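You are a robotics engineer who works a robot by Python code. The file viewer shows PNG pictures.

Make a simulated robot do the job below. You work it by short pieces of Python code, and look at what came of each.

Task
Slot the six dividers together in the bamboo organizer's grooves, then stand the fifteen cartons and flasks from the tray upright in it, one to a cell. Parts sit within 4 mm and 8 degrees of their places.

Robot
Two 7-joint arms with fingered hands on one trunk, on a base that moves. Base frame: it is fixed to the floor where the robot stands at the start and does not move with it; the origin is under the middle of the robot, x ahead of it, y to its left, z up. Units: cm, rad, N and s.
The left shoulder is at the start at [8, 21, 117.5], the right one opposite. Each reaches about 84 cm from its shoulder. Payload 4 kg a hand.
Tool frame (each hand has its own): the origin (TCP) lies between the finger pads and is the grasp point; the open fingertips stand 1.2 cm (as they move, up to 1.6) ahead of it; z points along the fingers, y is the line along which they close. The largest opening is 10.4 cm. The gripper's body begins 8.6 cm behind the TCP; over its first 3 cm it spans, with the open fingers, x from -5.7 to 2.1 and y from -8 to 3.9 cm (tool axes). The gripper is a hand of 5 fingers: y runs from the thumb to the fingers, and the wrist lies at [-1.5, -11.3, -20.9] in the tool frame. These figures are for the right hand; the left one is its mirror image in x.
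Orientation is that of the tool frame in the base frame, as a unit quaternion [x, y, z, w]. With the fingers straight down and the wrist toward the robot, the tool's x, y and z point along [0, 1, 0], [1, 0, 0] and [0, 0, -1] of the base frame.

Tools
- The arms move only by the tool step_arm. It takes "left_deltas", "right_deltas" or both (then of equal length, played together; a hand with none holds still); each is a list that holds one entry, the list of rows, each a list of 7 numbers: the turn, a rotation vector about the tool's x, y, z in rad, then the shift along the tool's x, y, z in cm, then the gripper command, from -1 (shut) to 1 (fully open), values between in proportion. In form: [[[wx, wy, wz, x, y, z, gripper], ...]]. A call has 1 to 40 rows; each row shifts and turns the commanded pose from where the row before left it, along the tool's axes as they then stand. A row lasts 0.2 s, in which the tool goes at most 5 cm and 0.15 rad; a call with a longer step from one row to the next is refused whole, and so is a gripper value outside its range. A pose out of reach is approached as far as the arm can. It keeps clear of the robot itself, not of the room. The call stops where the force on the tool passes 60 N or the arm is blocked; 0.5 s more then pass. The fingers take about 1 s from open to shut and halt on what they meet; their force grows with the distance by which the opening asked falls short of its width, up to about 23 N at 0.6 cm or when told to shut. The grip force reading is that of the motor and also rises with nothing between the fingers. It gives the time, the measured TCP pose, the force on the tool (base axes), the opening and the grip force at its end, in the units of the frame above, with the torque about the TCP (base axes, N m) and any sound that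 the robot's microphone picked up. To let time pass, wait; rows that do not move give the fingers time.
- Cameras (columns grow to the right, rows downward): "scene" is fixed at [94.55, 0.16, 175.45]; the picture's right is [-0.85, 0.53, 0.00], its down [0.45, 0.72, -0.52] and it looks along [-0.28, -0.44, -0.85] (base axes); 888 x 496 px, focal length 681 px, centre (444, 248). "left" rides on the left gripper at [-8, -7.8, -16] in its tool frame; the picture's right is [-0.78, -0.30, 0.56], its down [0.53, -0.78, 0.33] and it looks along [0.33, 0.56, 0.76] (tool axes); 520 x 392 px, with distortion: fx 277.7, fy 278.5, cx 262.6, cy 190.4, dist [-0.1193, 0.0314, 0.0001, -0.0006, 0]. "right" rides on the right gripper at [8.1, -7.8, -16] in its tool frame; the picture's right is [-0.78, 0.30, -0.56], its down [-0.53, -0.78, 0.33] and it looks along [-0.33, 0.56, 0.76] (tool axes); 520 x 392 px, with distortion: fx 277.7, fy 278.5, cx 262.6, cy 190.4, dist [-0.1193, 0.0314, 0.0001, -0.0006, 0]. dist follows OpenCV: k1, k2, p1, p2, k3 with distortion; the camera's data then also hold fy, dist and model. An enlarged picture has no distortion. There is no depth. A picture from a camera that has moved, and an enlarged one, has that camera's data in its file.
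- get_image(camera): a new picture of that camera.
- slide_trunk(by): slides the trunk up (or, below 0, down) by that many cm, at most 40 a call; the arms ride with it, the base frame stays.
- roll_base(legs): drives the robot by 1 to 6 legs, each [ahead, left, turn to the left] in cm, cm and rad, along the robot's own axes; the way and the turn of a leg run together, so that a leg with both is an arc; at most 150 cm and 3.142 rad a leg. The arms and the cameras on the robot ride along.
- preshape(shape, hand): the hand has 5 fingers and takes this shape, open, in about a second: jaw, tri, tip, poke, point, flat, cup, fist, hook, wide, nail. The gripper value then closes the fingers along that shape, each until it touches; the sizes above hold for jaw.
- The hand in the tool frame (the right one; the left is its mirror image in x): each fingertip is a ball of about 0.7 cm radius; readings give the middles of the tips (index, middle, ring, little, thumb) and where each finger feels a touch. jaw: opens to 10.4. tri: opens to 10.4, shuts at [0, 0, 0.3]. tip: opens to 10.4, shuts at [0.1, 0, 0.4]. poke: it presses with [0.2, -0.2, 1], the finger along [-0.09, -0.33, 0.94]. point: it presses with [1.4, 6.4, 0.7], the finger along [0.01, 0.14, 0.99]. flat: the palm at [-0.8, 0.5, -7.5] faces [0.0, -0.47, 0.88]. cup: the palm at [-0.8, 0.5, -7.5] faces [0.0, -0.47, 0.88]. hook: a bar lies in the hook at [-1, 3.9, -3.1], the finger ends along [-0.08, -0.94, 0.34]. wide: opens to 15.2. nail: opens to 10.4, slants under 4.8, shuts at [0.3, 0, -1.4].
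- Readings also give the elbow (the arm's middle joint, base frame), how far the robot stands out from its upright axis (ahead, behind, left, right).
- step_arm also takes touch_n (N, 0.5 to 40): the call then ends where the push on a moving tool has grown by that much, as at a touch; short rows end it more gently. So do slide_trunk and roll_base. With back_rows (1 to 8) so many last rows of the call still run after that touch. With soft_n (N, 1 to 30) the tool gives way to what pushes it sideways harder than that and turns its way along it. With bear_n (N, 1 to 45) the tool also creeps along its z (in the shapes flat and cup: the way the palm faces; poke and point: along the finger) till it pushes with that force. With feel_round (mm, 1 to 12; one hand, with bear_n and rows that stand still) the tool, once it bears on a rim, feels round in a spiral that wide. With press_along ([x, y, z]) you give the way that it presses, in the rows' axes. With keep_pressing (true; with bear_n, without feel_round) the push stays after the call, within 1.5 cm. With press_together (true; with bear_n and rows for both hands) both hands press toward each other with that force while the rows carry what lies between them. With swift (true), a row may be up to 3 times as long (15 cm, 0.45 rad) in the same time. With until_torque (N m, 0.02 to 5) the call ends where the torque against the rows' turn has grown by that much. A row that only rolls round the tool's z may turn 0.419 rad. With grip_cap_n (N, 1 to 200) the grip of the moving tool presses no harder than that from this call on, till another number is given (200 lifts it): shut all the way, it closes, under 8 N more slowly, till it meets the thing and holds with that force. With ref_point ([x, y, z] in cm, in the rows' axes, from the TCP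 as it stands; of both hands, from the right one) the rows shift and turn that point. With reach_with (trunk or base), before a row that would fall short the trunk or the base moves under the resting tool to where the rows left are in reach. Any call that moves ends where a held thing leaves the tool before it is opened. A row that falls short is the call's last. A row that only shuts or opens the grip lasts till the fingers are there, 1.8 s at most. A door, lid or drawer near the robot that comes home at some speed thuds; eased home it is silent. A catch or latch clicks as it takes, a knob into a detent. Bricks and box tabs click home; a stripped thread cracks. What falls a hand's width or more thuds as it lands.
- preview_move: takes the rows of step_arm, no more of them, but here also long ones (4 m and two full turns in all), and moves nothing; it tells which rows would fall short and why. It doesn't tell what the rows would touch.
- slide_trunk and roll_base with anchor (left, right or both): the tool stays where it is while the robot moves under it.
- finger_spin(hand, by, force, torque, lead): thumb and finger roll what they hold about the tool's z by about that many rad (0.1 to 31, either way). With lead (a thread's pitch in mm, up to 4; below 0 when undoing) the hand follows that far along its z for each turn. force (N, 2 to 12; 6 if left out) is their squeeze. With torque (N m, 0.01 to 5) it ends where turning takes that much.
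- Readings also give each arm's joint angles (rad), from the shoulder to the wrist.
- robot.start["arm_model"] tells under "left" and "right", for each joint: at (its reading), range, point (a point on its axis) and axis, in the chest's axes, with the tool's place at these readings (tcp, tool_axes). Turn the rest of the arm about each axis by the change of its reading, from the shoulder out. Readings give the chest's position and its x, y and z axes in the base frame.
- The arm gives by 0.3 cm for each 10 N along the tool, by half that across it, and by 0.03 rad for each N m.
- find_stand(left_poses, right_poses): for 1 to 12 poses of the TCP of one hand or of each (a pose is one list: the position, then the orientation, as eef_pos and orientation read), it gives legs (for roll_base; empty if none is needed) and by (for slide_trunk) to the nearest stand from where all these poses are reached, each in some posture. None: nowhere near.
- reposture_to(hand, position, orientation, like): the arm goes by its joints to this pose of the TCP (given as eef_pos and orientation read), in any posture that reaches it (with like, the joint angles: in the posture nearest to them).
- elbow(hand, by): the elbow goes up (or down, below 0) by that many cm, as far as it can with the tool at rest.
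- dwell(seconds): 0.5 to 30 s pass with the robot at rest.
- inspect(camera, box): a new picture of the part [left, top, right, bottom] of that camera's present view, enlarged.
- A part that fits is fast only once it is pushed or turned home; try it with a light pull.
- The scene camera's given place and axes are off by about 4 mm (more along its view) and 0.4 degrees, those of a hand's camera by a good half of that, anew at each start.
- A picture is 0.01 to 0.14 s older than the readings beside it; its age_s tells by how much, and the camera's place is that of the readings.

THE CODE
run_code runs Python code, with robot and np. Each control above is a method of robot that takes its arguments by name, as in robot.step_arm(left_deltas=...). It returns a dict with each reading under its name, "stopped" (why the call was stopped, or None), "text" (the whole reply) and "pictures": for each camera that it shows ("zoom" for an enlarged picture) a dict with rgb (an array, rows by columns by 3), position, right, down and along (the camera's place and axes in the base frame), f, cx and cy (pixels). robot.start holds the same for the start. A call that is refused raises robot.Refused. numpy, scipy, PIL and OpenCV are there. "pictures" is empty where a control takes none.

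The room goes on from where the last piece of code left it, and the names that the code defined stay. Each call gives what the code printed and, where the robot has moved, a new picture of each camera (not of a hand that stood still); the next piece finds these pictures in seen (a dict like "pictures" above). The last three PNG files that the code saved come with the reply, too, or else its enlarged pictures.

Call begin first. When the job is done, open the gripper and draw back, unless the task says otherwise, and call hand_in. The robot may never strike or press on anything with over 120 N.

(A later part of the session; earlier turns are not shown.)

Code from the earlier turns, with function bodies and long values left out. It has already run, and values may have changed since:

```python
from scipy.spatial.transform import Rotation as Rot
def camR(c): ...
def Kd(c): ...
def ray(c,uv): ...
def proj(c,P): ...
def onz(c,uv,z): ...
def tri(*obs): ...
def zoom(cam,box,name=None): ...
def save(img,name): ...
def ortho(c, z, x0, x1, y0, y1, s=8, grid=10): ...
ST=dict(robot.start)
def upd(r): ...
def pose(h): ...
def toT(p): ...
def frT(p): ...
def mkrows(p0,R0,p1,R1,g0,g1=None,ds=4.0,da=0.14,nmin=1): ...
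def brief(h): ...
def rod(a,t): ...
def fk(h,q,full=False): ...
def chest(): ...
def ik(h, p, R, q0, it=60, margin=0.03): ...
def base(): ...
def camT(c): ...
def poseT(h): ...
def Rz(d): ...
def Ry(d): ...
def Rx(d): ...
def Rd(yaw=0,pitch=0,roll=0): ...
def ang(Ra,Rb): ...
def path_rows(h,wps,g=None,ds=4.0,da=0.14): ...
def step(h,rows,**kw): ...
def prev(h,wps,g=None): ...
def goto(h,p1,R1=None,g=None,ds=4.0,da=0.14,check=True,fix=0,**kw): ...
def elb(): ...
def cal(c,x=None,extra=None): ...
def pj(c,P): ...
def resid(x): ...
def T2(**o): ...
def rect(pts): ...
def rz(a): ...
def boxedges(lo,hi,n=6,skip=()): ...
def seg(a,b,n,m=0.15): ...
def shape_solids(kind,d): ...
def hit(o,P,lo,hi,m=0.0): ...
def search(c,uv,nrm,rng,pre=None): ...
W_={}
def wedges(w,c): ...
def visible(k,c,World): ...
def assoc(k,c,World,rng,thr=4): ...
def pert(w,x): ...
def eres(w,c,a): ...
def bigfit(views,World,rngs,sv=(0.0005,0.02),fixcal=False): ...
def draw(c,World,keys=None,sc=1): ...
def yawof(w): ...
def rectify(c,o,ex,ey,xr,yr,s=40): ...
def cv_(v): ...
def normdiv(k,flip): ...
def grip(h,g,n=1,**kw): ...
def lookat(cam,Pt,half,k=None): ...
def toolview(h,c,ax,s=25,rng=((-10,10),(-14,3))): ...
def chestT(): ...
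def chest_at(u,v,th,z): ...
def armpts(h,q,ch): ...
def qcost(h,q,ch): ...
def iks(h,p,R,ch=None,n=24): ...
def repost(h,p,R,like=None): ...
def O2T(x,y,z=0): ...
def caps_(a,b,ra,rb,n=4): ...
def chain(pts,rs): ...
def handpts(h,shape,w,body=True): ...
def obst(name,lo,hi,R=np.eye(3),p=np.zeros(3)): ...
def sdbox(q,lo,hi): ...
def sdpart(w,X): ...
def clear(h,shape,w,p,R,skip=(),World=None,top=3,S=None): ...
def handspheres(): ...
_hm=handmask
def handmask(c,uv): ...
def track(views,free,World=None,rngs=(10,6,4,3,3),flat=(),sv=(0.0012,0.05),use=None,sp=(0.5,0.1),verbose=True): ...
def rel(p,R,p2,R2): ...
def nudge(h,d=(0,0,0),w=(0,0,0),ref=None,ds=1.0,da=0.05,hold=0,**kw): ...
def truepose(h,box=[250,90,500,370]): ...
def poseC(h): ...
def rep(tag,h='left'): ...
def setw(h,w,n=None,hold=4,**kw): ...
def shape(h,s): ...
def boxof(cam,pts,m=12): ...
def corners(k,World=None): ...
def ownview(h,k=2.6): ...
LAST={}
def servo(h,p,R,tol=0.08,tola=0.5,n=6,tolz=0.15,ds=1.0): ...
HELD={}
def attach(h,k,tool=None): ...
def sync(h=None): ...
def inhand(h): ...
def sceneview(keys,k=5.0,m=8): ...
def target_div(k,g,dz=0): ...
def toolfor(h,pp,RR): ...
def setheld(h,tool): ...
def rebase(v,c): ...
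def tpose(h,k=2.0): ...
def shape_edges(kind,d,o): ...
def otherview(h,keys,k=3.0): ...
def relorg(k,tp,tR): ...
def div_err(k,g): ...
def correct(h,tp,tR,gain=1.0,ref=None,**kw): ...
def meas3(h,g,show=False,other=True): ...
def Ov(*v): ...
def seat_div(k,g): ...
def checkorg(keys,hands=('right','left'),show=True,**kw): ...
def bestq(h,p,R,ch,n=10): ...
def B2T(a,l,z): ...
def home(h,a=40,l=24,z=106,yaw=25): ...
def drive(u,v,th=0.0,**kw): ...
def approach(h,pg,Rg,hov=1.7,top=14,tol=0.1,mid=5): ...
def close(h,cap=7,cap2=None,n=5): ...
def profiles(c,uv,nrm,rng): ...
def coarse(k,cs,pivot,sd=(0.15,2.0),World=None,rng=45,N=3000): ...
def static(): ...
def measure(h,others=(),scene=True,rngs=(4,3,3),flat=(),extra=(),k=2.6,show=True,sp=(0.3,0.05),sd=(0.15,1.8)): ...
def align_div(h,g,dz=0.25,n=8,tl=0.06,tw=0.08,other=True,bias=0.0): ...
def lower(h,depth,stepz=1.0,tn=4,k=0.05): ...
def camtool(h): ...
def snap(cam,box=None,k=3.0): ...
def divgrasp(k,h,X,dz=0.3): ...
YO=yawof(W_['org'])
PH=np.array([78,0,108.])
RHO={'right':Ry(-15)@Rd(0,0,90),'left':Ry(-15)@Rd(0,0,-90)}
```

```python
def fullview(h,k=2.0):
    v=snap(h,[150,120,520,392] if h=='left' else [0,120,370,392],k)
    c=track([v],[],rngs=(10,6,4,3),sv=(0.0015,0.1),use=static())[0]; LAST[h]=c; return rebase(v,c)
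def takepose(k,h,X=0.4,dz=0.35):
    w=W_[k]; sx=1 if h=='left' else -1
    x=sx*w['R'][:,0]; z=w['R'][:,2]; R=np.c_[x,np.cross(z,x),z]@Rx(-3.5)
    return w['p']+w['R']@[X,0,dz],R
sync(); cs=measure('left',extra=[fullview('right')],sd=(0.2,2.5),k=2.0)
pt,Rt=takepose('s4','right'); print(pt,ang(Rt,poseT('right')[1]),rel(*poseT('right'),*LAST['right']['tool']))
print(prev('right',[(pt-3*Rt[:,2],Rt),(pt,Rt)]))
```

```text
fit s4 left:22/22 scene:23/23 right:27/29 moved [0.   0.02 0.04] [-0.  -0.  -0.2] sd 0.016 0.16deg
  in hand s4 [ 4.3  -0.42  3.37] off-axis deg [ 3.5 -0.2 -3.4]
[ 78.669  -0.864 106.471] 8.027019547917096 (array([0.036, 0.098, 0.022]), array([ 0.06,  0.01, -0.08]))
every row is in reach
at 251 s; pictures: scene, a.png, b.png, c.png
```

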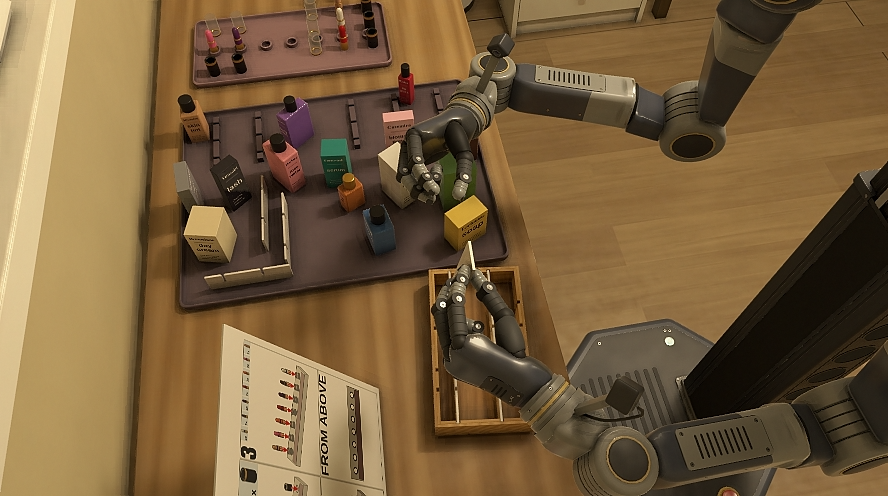

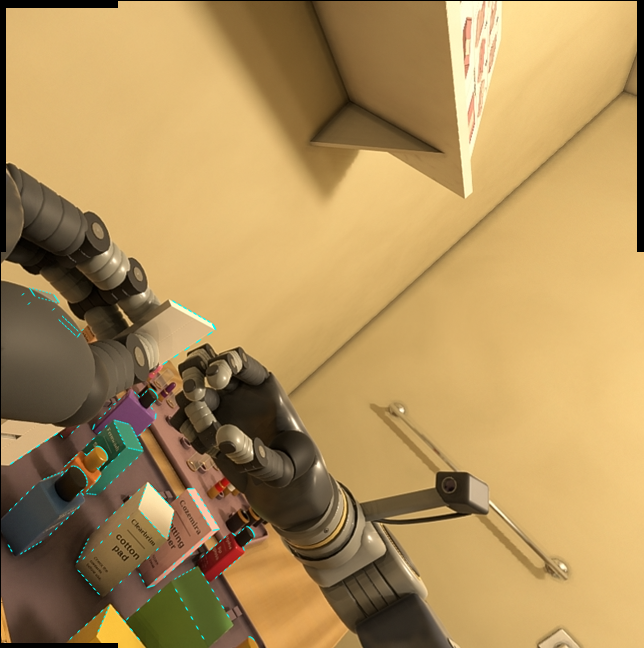

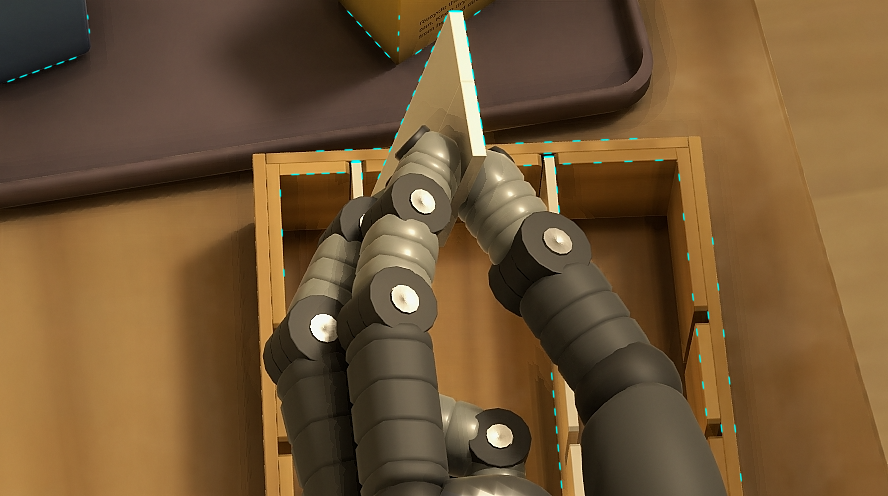

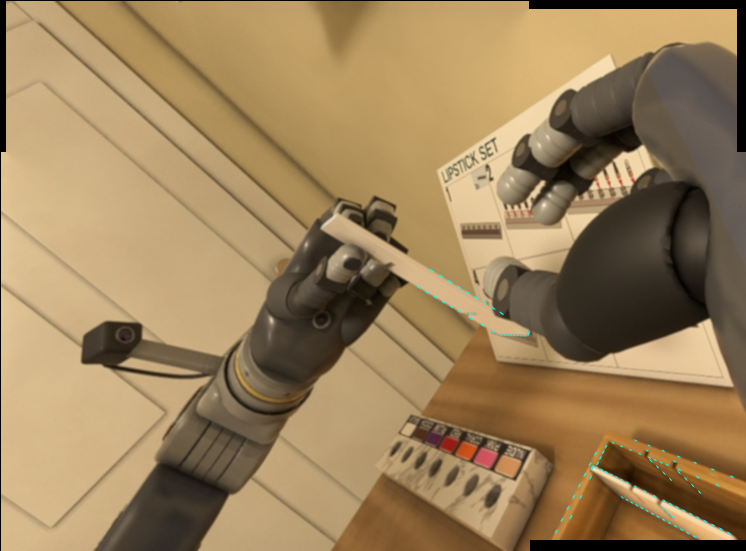

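```python
def visible(k,c,World):
    Pp,T,ok=wedges(World[k],c); uv=pj(c,Pp); H,Wd=c['rgb'].shape[:2]
    ok=ok&(uv[:,0]>8)&(uv[:,0]<Wd-8)&(uv[:,1]>8)&(uv[:,1]<H-8)&(((Pp-c['position'])@c['along'])>3)
    if not ok.any(): return Pp,T,ok,uv
    ui=np.clip(uv.astype(int),0,[Wd-1,H-1]); ok&=c['mask'][ui[:,1],ui[:,0]]
    for k2,w in World.items():
        o=(c['position']-w['p'])@w['R']; q=(Pp-w['p'])@w['R']
        for lo,hi in shape_solids(w['kind'],w['d']): ok&=~hit(o,q,lo,hi,0.12 if k2!=k else -0.13)
    idx=np.where(ok)[0]
    if len(idx):
        if 'hs' not in c: ok[idx[_hm(c,uv[idx])]]=False
        else:
            v=Pp[idx]-c['position']; D=np.linalg.norm(v,axis=1); v/=D[:,None]
            X=np.concatenate([x if h==c['cam'] else np.r_[x,a] for h,x,a in c['hs']]); q=X[:,:3]-c['position']; t=v@q.T
            ok[idx[((((q*q).sum(1)-t*t)<X[:,3]**2)&(t>0)&(t<D[:,None]+0.7)).any(1)]]=False
    return Pp,T,ok,uv
def take_servo(g,t,back,tol=0.15,n=4,show=False):
    k=HELD[g][0]
    for i in range(n+1):
        sync(); cs=measure(g,extra=[fullview(t)],sd=(0.12,1.5),k=2.0,show=show); tp,tR=cs[2]['tool']
        pt,Rt=takepose(k,t); d=pt-back*Rt[:,2]-tp; w=Rot.from_matrix(Rt@tR.T).as_rotvec(); dl=d@Rt
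        print('  taker err (tool axes)',np.round(-dl,2),round(np.degrees(np.linalg.norm(w)),1))
        if (abs(dl[1])<tol and abs(dl[0])<0.3 and abs(dl[2])<0.2 and np.linalg.norm(w)<0.025) or i==n: return dl
        gn=1 if np.linalg.norm(d)>0.4 else 0.75
        nudge(t,d*gn,w*gn,ds=0.8 if back<1 else 1.5,hold=1)
goto('right',pt-3*Rt[:,2],Rt,ds=2)
take_servo('left','right',2.0,tol=0.2)
take_servo('left','right',0.0,tol=0.1,show=True)
```

```text
right at [ 78.29  -3.72 106.51] err [-0.02  0.12  0.1 ] 0.43deg F=[ 0.8 -0.1 -0.1] w=2.04
  fit s4 left:24/24 scene:22/22 right:19/27 moved [-0.   -0.    0.05] [-0.2  0.  -0.3] sd 0.016 0.15deg
  in hand s4 [ 4.3  -0.42  3.35] off-axis deg [ 3.3 -0.4 -3.5]
  taker err (tool axes) [ 0.1  -0.02 -0.83] 0.5
  fit s4 left:24/24 scene:22/22 right:23/29 moved [0.01 0.03 0.04] [-0.   0.1  0.2] sd 0.016 0.15deg
  in hand s4 [ 4.3  -0.42  3.35] off-axis deg [ 3.4 -0.4 -3.5]
  taker err (tool axes) [-0.09  0.05  0.05] 0.3
  fit s4 left:24/24 scene:22/22 right:22/29 moved [0.01 0.04 0.03] [-0.  0.  0.] sd 0.016 0.15deg
  in hand s4 [ 4.3  -0.42  3.35] off-axis deg [ 3.4 -0.4 -3.5]
  taker err (tool axes) [-0.1   0.05 -1.95] 0.3
  fit s4 left:25/25 scene:22/22 right:19/27 moved [-0.    0.01 -0.01] [-0.2  0.   0.1] sd 0.017 0.15deg
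  in hand s4 [ 4.31 -0.41  3.39] off-axis deg [ 3.4 -0.5 -3.4]
  taker err (tool axes) [ 0.07 -0.08 -0.08] 0.3
at 254 s; pictures: scene, right, a.png, b.png, c.png
```

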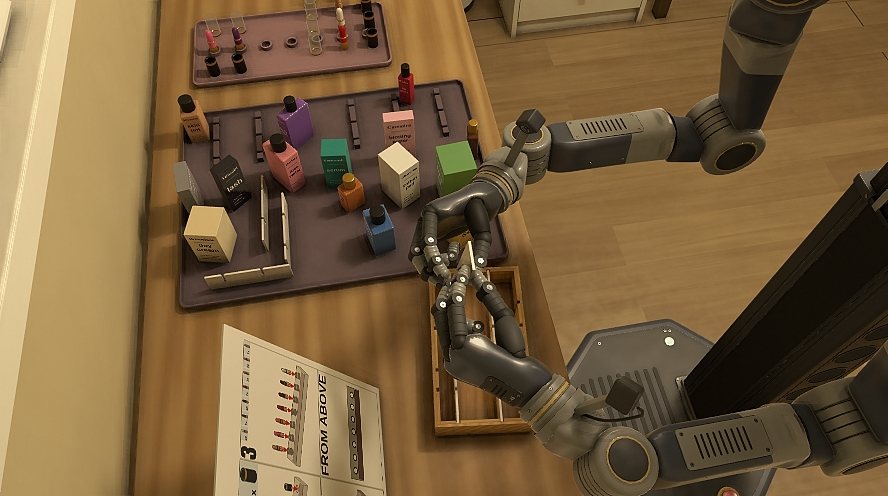

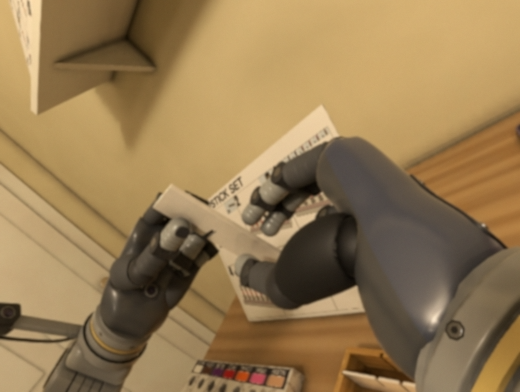

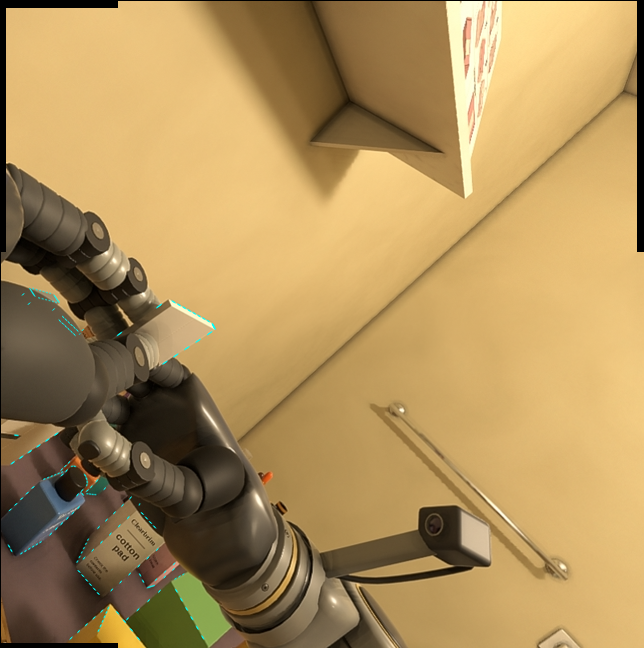

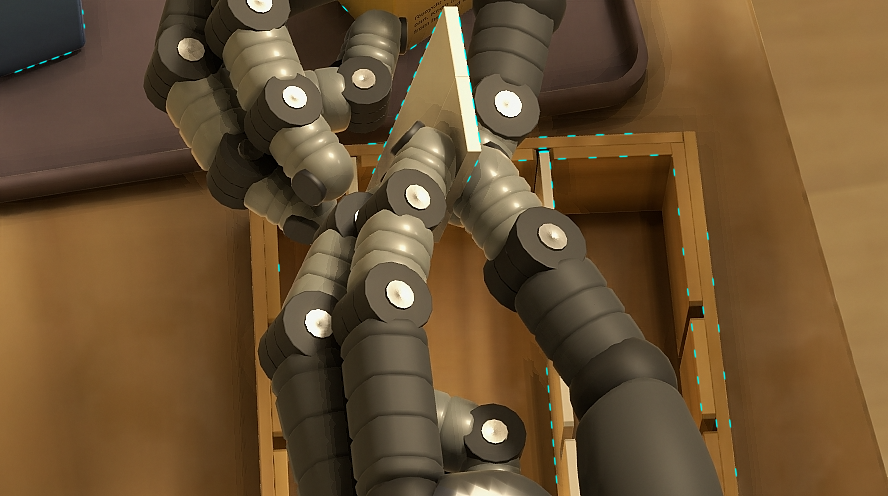

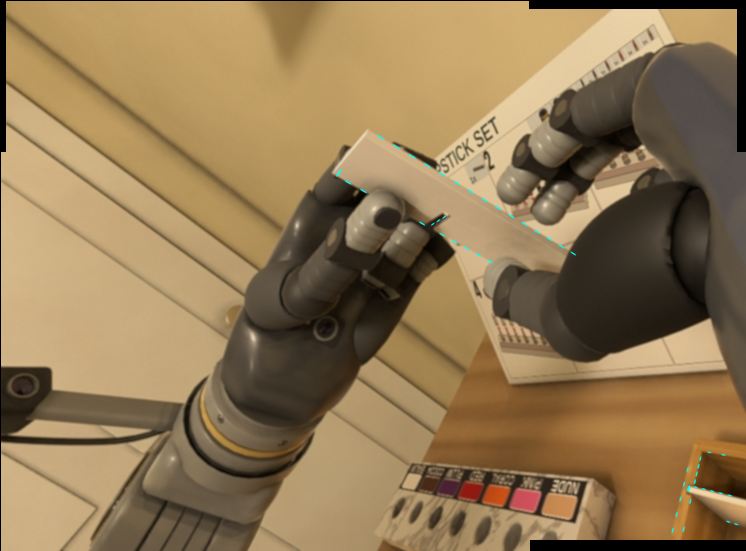

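```python
def passover(g,t):
    k=HELD[g][0]; tool=LAST['all'][2]['tool']
    r=close(t,6,9); tc=r.get(t+'_touch')
    assert tc and tc[0] and tc[1] and tc[4] and ST[t+'_gripper_width']<0.5, 'no grip'
    setw(g,2.0,n=3,hold=3); print(ST[t+'_gripper_width'],ST.get(t+'_touch'))
    HELD.pop(g); attach(t,k,tool)
    p,R=poseT(g); nudge(g,-4*R[:,2],ds=0.8); nudge(g,-8*R[:,2],ds=2.5)
    sync(); return measure(t,extra=[fullview(g)],sd=(0.15,2.5),k=2.0)
cs=passover('left','right')
```

```text
closed right w=0.05 f=9.3 touch [[0.97, -0.04, 0.36], [-0.89, -0.1, 0.28], None, None, [-0.01, -0.29, 0.33]] F [0.53, -0.31, 0.85]
setw left w=1.99 f=0.1 [[-0.78, 1.72, 0.36], [0.85, 1.74, 0.39], [2.55, -0.84, -5.49], [3.68, -0.89, -6.28], [-0.01, -1.74, 0.32]]
0.01 [[0.77, -0.12, 0.39], [-0.89, -0.07, 0.28], None, None, [-0.03, -0.4, 0.29]]
  fit s4 right:35/36 scene:57/57 left:64/64 moved [-0.01  0.01  0.02] [-0.  -0.  -0.2] sd 0.014 0.08deg
  in hand s4 [0.43 0.   0.02] off-axis deg [ 4.8  2.5 -4.2]
at 262 s; pictures: scene, right, left, a.png, b.png, c.png
```

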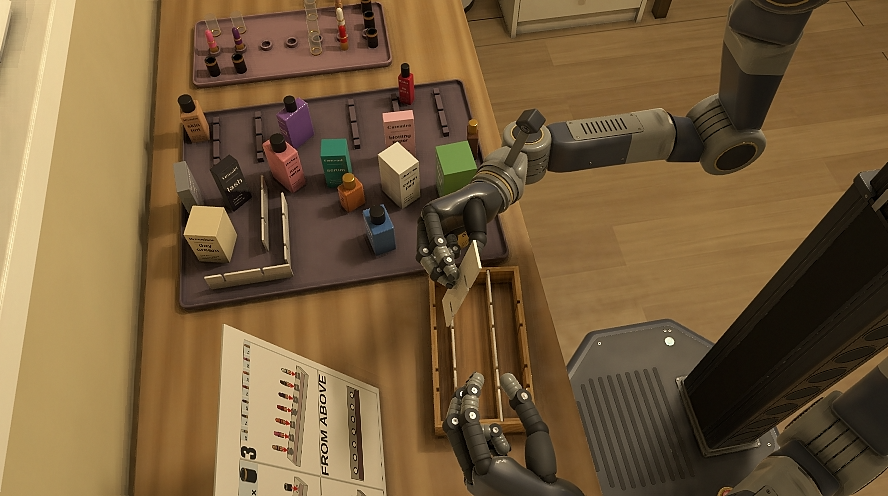

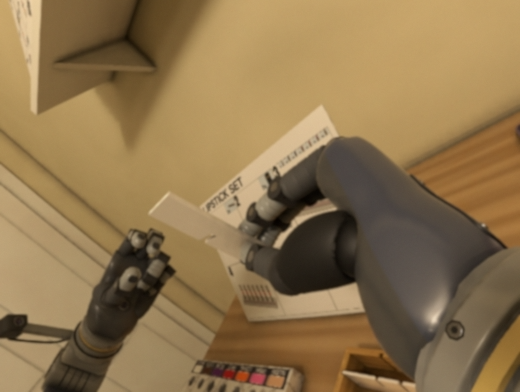

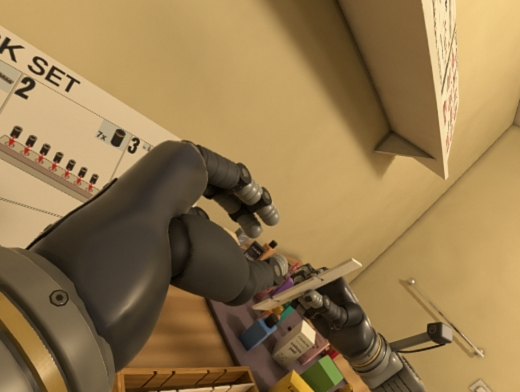

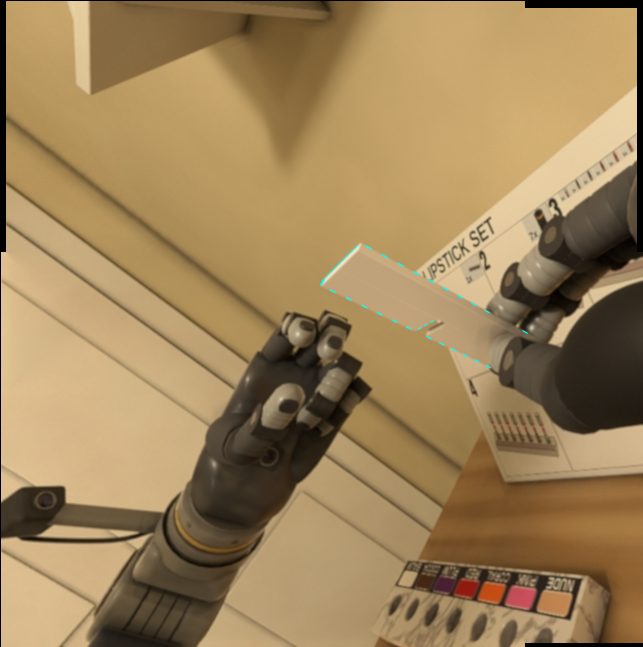

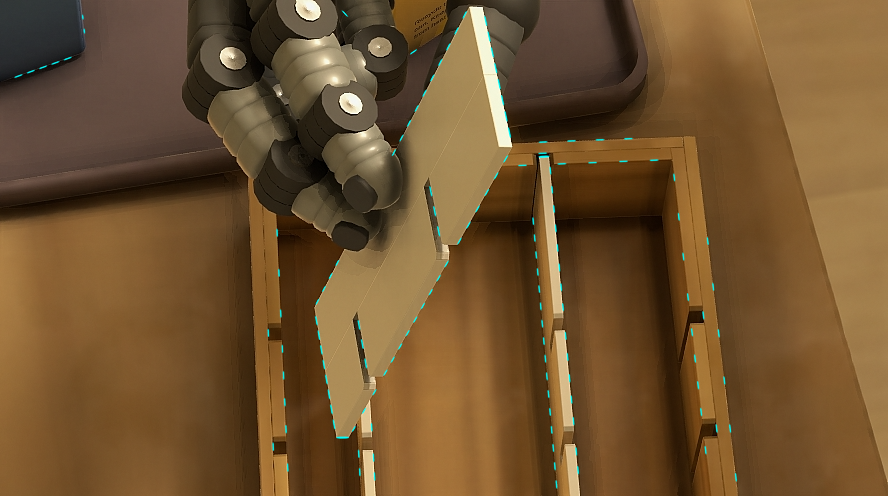

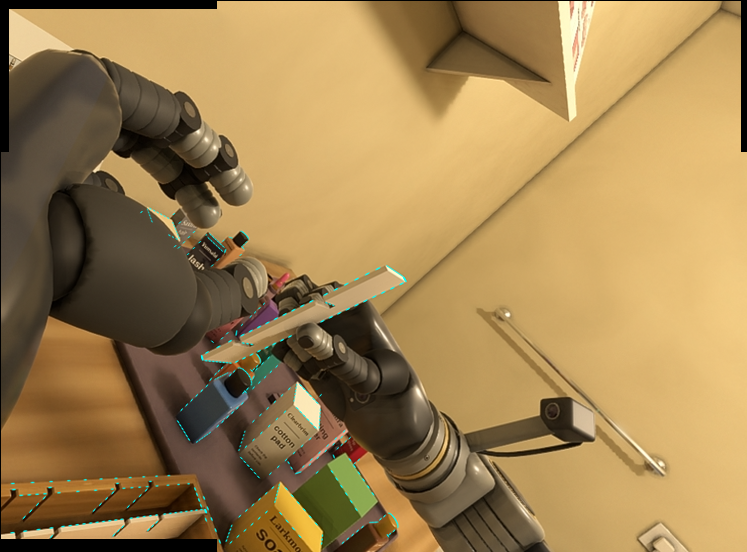

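```python
goto('left',[72,22,103],Rd(-35),ds=3,da=0.12); print(elb(),ST['left_joint angles'])
pt,Rt=toolfor('right',*target_div('s4',1,0)); print(pt,prev('right',[(pt+[0,0,12],Rt),(pt+[0,0,-3.6],Rt)]))
goto('right',pt+[0,0,12],Rt,ds=2,da=0.08); print(elb(),ST['right_joint angles'])
tpose('right'); correct('right',*target_div('s4',1,2.0),ds=1.5,ref=[0,0,3.59])
meas3('right',1,show=True)
```

```text
left at [ 71.99  22.01 103.2 ] err [-0.01  0.01  0.2 ] 0.22deg F=[-0.9  0.5 -0.7] w=1.99
{'left': array([ 44.,  30., 101.]), 'right': array([ 35., -21.,  99.])} [0.88, 0.422, -0.642, 2.054, 0.73, -1.803, -0.436]
[74.786 -4.039 87.971] every row is in reach
right at [74.87 -4.19 99.95] err [ 0.09 -0.15 -0.02] 0.22deg F=[-0.7  0.3  0.3] w=0.01
{'left': array([ 44.,  30., 101.]), 'right': array([ 51., -32., 105.])} [0.6, 0.667, -0.998, 1.71, 1.082, -1.454, -0.712]
  fit s4 right:31/36 scene:41/46 left:38/39 moved [0.01 0.   0.01] [0.  0.  0.1] sd 0.008 0.10deg
  fit org right:90/104 scene:82/83 left:155/156 moved [-0. -0. -0.] [0. 0. 0.] sd 0.003 0.01deg
  in hand s4 [ 0.5  -0.09 -0.29] off-axis deg [ 5.5  1.4 -1.6]
  ends [[0.08, 0.09, 2.31], [0.06, -0.49, 2.54]] rot [-0.88 -0.98 -2.61]
at 273 s; pictures: scene, right, left, a.png, b.png, c.png
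```

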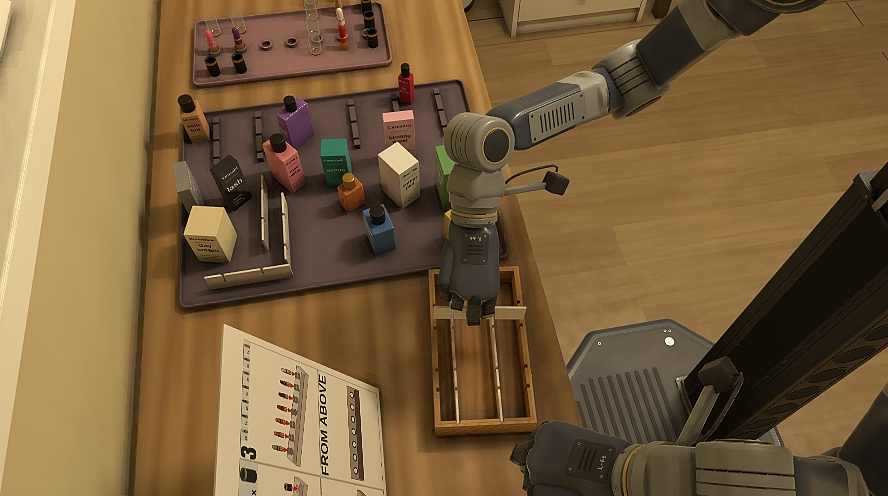

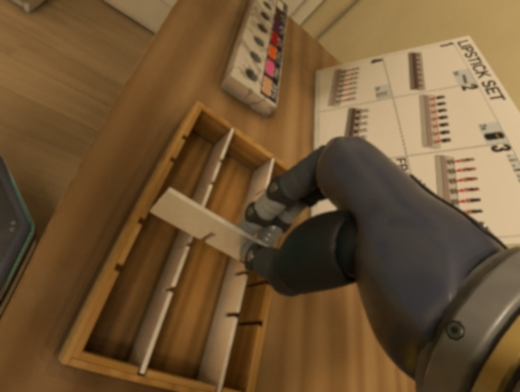

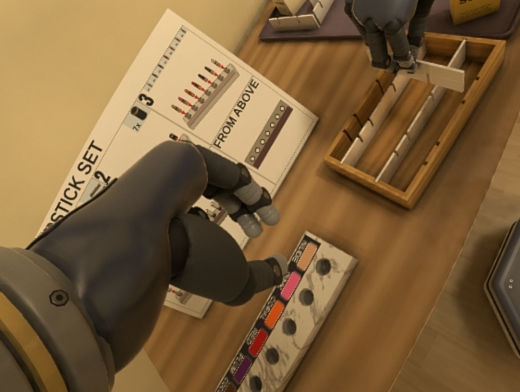

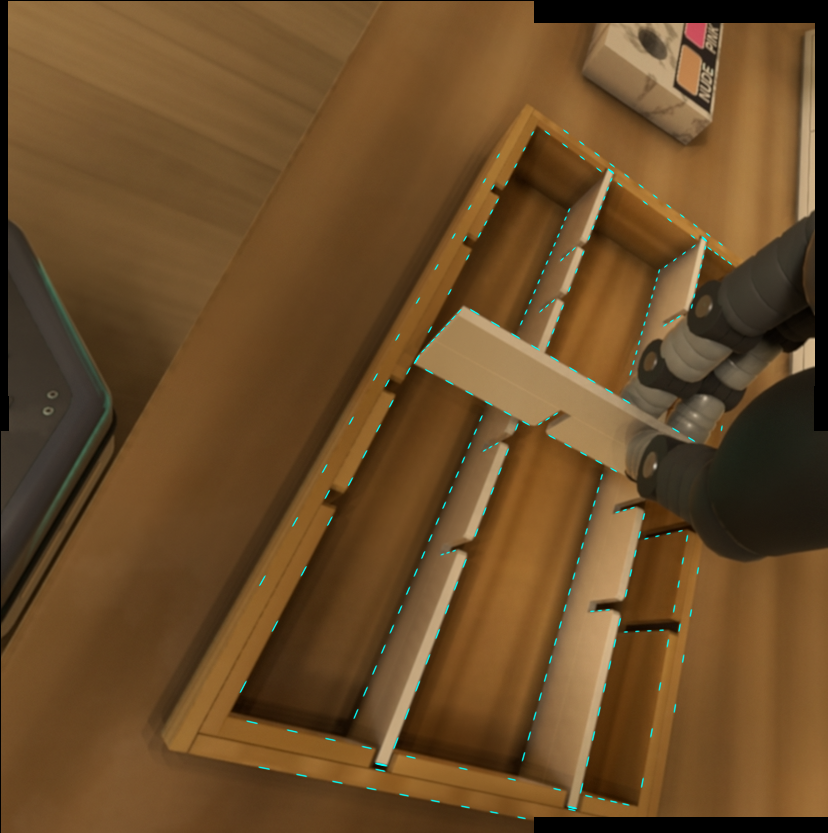

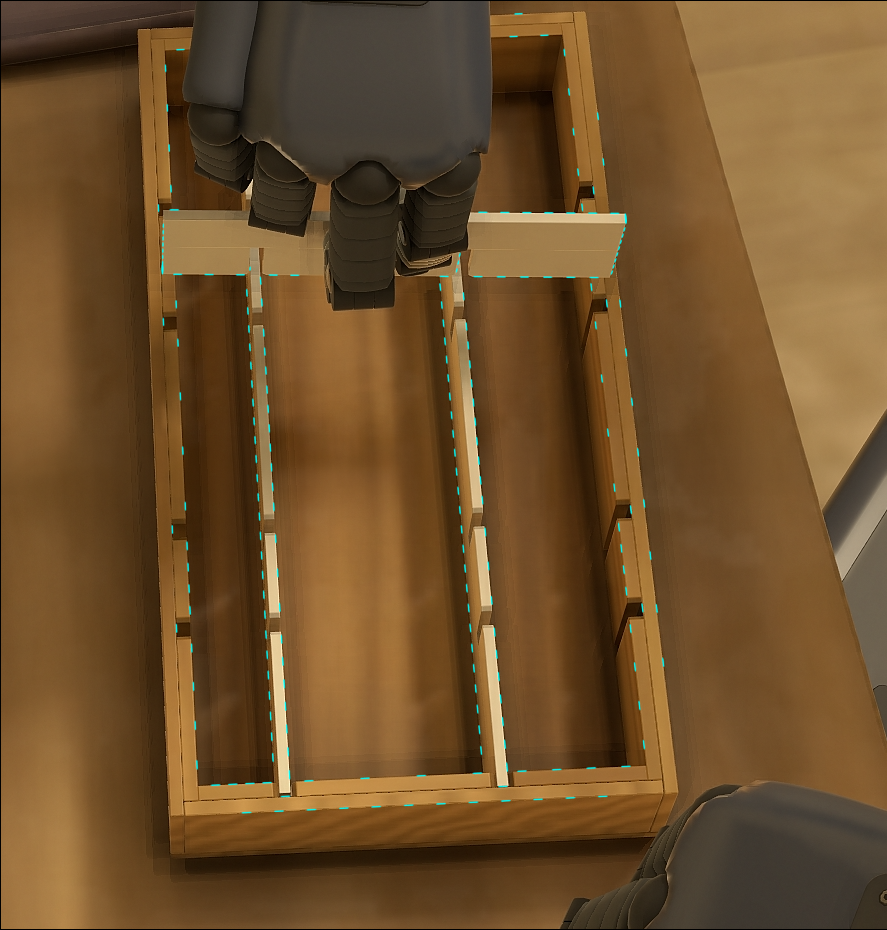

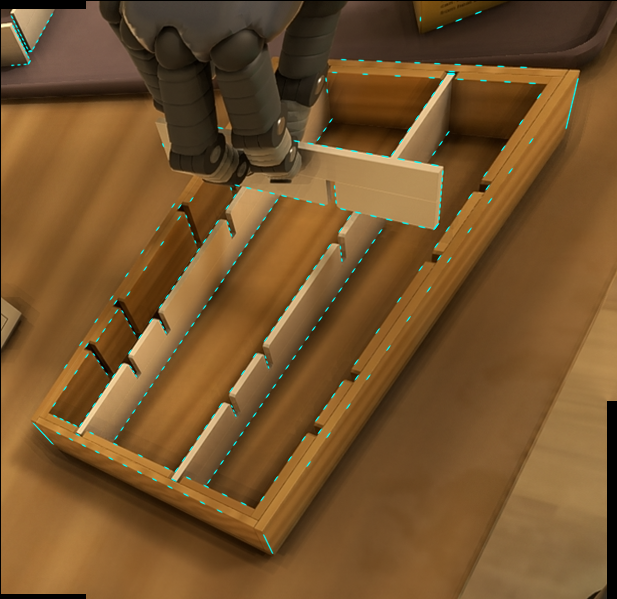

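```python
ok=align_div('right',1,dz=0.3); print(ok)
if ok:
    nudge('right',(0,0,-0.7),ds=0.14,hold=2); print(toT(ST['right_mean force'])); meas3('right',1,show=True)
```

```text
ends [[0.08, 0.09, 2.31], [0.06, -0.49, 2.54]] rot [-0.88 -0.98 -2.61]
  fit s4 right:34/36 scene:40/46 left:41/43 moved [ 0.01 -0.   -0.01] [0.1 0.3 0.1] sd 0.008 0.10deg
  fit org right:79/86 scene:80/81 left:147/149 moved [-0.  0. -0.] [ 0.  0. -0.] sd 0.003 0.01deg
  in hand s4 [ 0.5  -0.08 -0.28] off-axis deg [ 5.6  1.3 -1.6]
  ends [[0.02, -0.02, 0.42], [0.02, -0.07, 0.5]] rot [-0.   -0.38 -0.19]
  fit s4 right:30/37 scene:45/46 left:42/42 moved [-0.01  0.   -0.  ] [ 0. -0. -0.] sd 0.008 0.10deg
  fit org right:76/88 scene:84/84 left:144/147 moved [ 0. -0. -0.] [0. 0. 0.] sd 0.003 0.01deg
  in hand s4 [ 0.49 -0.08 -0.28] off-axis deg [ 5.6  1.3 -1.6]
  ends [[-0.05, 0.07, 0.27], [-0.05, 0.02, 0.22]] rot [-0.03  0.22 -0.21]
True
[0.247 0.057 0.27 ]
  fit s4 right:31/32 scene:41/42 left:39/39 moved [ 0.   -0.    0.01] [ 0.2 -0.1 -0. ] sd 0.009 0.10deg
  fit org right:69/82 scene:82/83 left:146/147 moved [-0.  0.  0.] [ 0.  0. -0.] sd 0.003 0.01deg
  in hand s4 [ 0.5  -0.08 -0.28] off-axis deg [ 5.4  1.4 -1.5]
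  ends [[0.03, 0.03, -0.37], [0.03, -0.05, -0.43]] rot [ 0.24  0.24 -0.36]
at 277 s; pictures: scene, right, a.png, b.png, c.png
```

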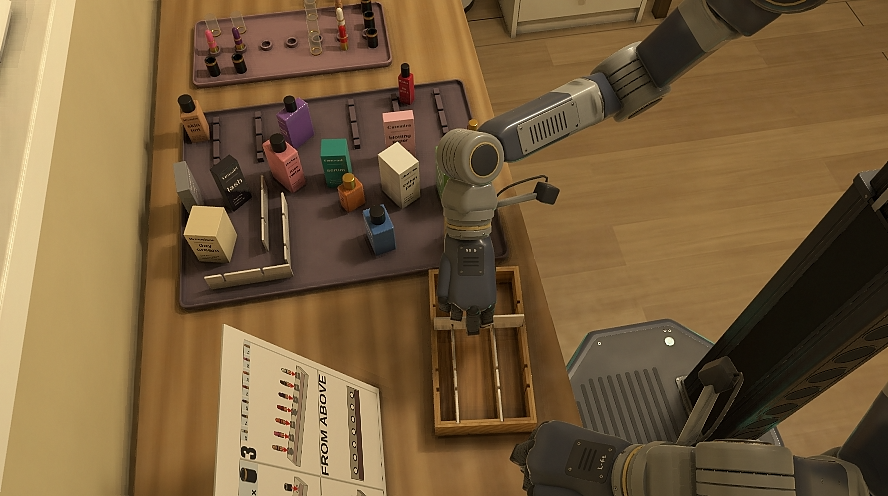

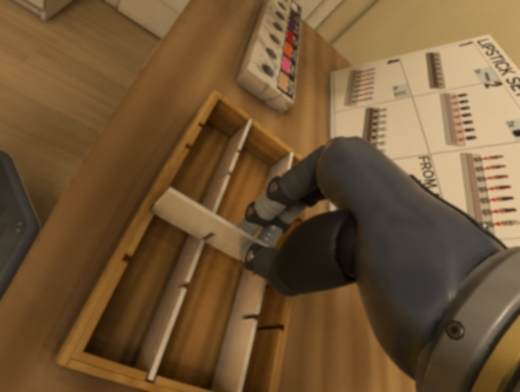

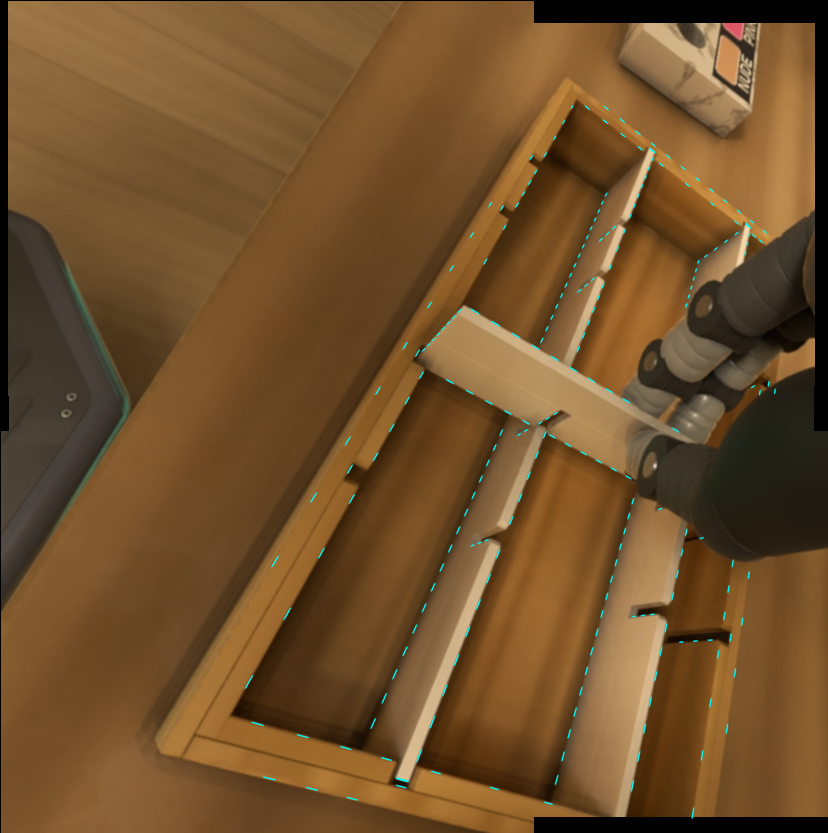

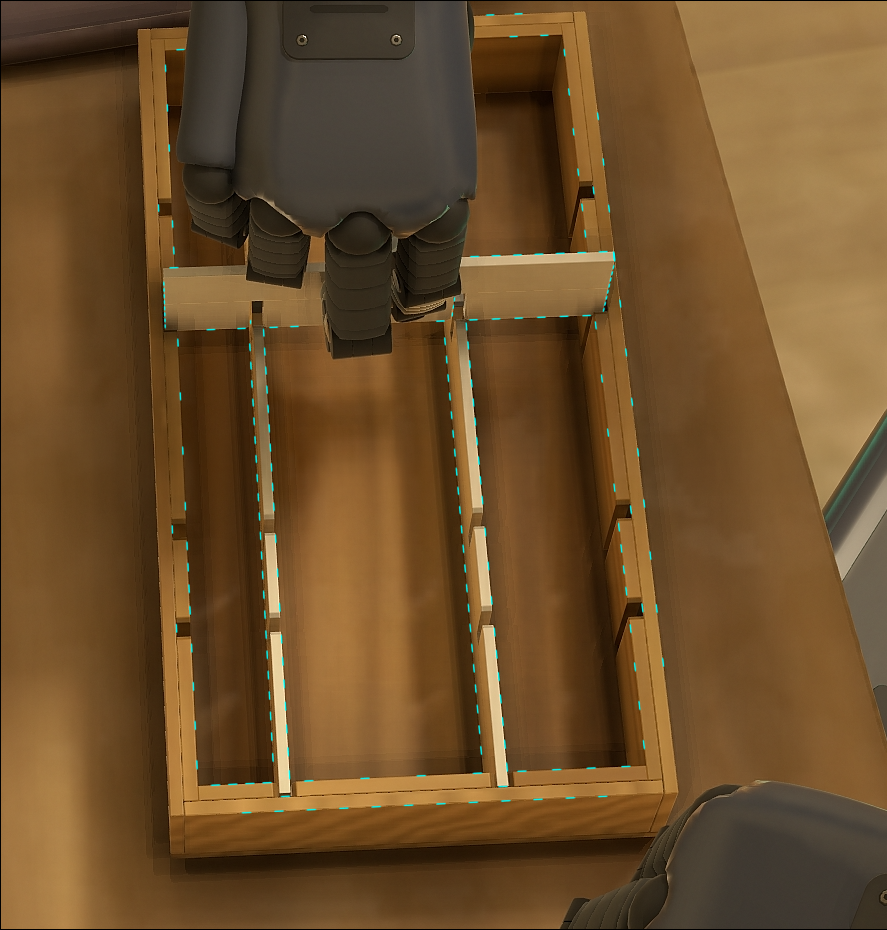

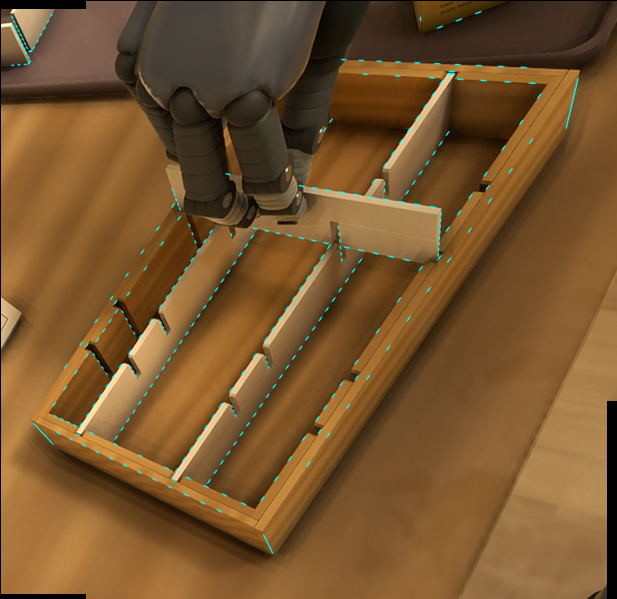

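```python
lower('right',1.1,stepz=0.55); meas3('right',1)
lower('right',1.0,stepz=0.5); E,a=meas3('right',1)
lower('right',min(1.0,3.4+E[:,2].mean()),stepz=0.5); meas3('right',1,show=True)
```

```text
lower 0.55 [ 0.2 -0.5 -0. ] [ 0.1 -0.2  0. ]
   lower 1.1 [0.  0.  0.2] [-0.4 -0.9 -0.5]
  fit s4 right:26/26 scene:35/35 left:29/29 moved [ 0.    0.01 -0.01] [-0.   0.1  0.1] sd 0.009 0.12deg
  fit org right:76/80 scene:84/84 left:141/144 moved [-0. -0. -0.] [ 0.  0. -0.] sd 0.003 0.01deg
  in hand s4 [ 0.49 -0.08 -0.28] off-axis deg [ 6.7  1.8 -1.8]
  ends [[0.05, 0.04, -1.43], [0.05, 0.02, -1.57]] rot [-1.19  0.63 -0.07]
   lower 0.5 [-0.1 -0.   0.2] [ 0.4 -0.7 -0.2]
   lower 1.0 [-0.2 -0.5  0. ] [-0.2  0.5 -0.5]
  fit s4 right:21/22 scene:28/28 left:21/22 moved [ 0. -0. -0.] [ 0.1  0.1 -0.1] sd 0.010 0.14deg
  fit org right:72/80 scene:82/84 left:135/141 moved [-0.  0.  0.] [ 0.  0. -0.] sd 0.003 0.01deg
  in hand s4 [ 0.49 -0.08 -0.29] off-axis deg [ 6.4  1.7 -1.8]
  ends [[-0.0, 0.03, -2.47], [-0.0, 0.02, -2.6]] rot [-0.86  0.55 -0.03]
   lower 0.5 [-0.1 -1.1 -0.1] [-0.3 -1.2  0.2]
   lower 0.86 [-0.3  0.3  0.1] [-0.8  0.3  0. ]
  fit s4 right:19/20 scene:25/25 left:20/21 moved [-0.02 -0.01  0.03] [ 0.2 -0.  -0. ] sd 0.010 0.14deg
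  fit org right:66/78 scene:85/87 left:134/138 moved [-0.01  0.   -0.  ] [ 0.  0. -0.] sd 0.003 0.01deg
  in hand s4 [ 0.5 -0.1 -0.3] off-axis deg [ 5.7  1.9 -1.6]
  ends [[0.05, -0.01, -3.28], [0.04, -0.05, -3.44]] rot [-0.08  0.71 -0.17]
at 286 s; pictures: scene, right, a.png, b.png, c.png
```

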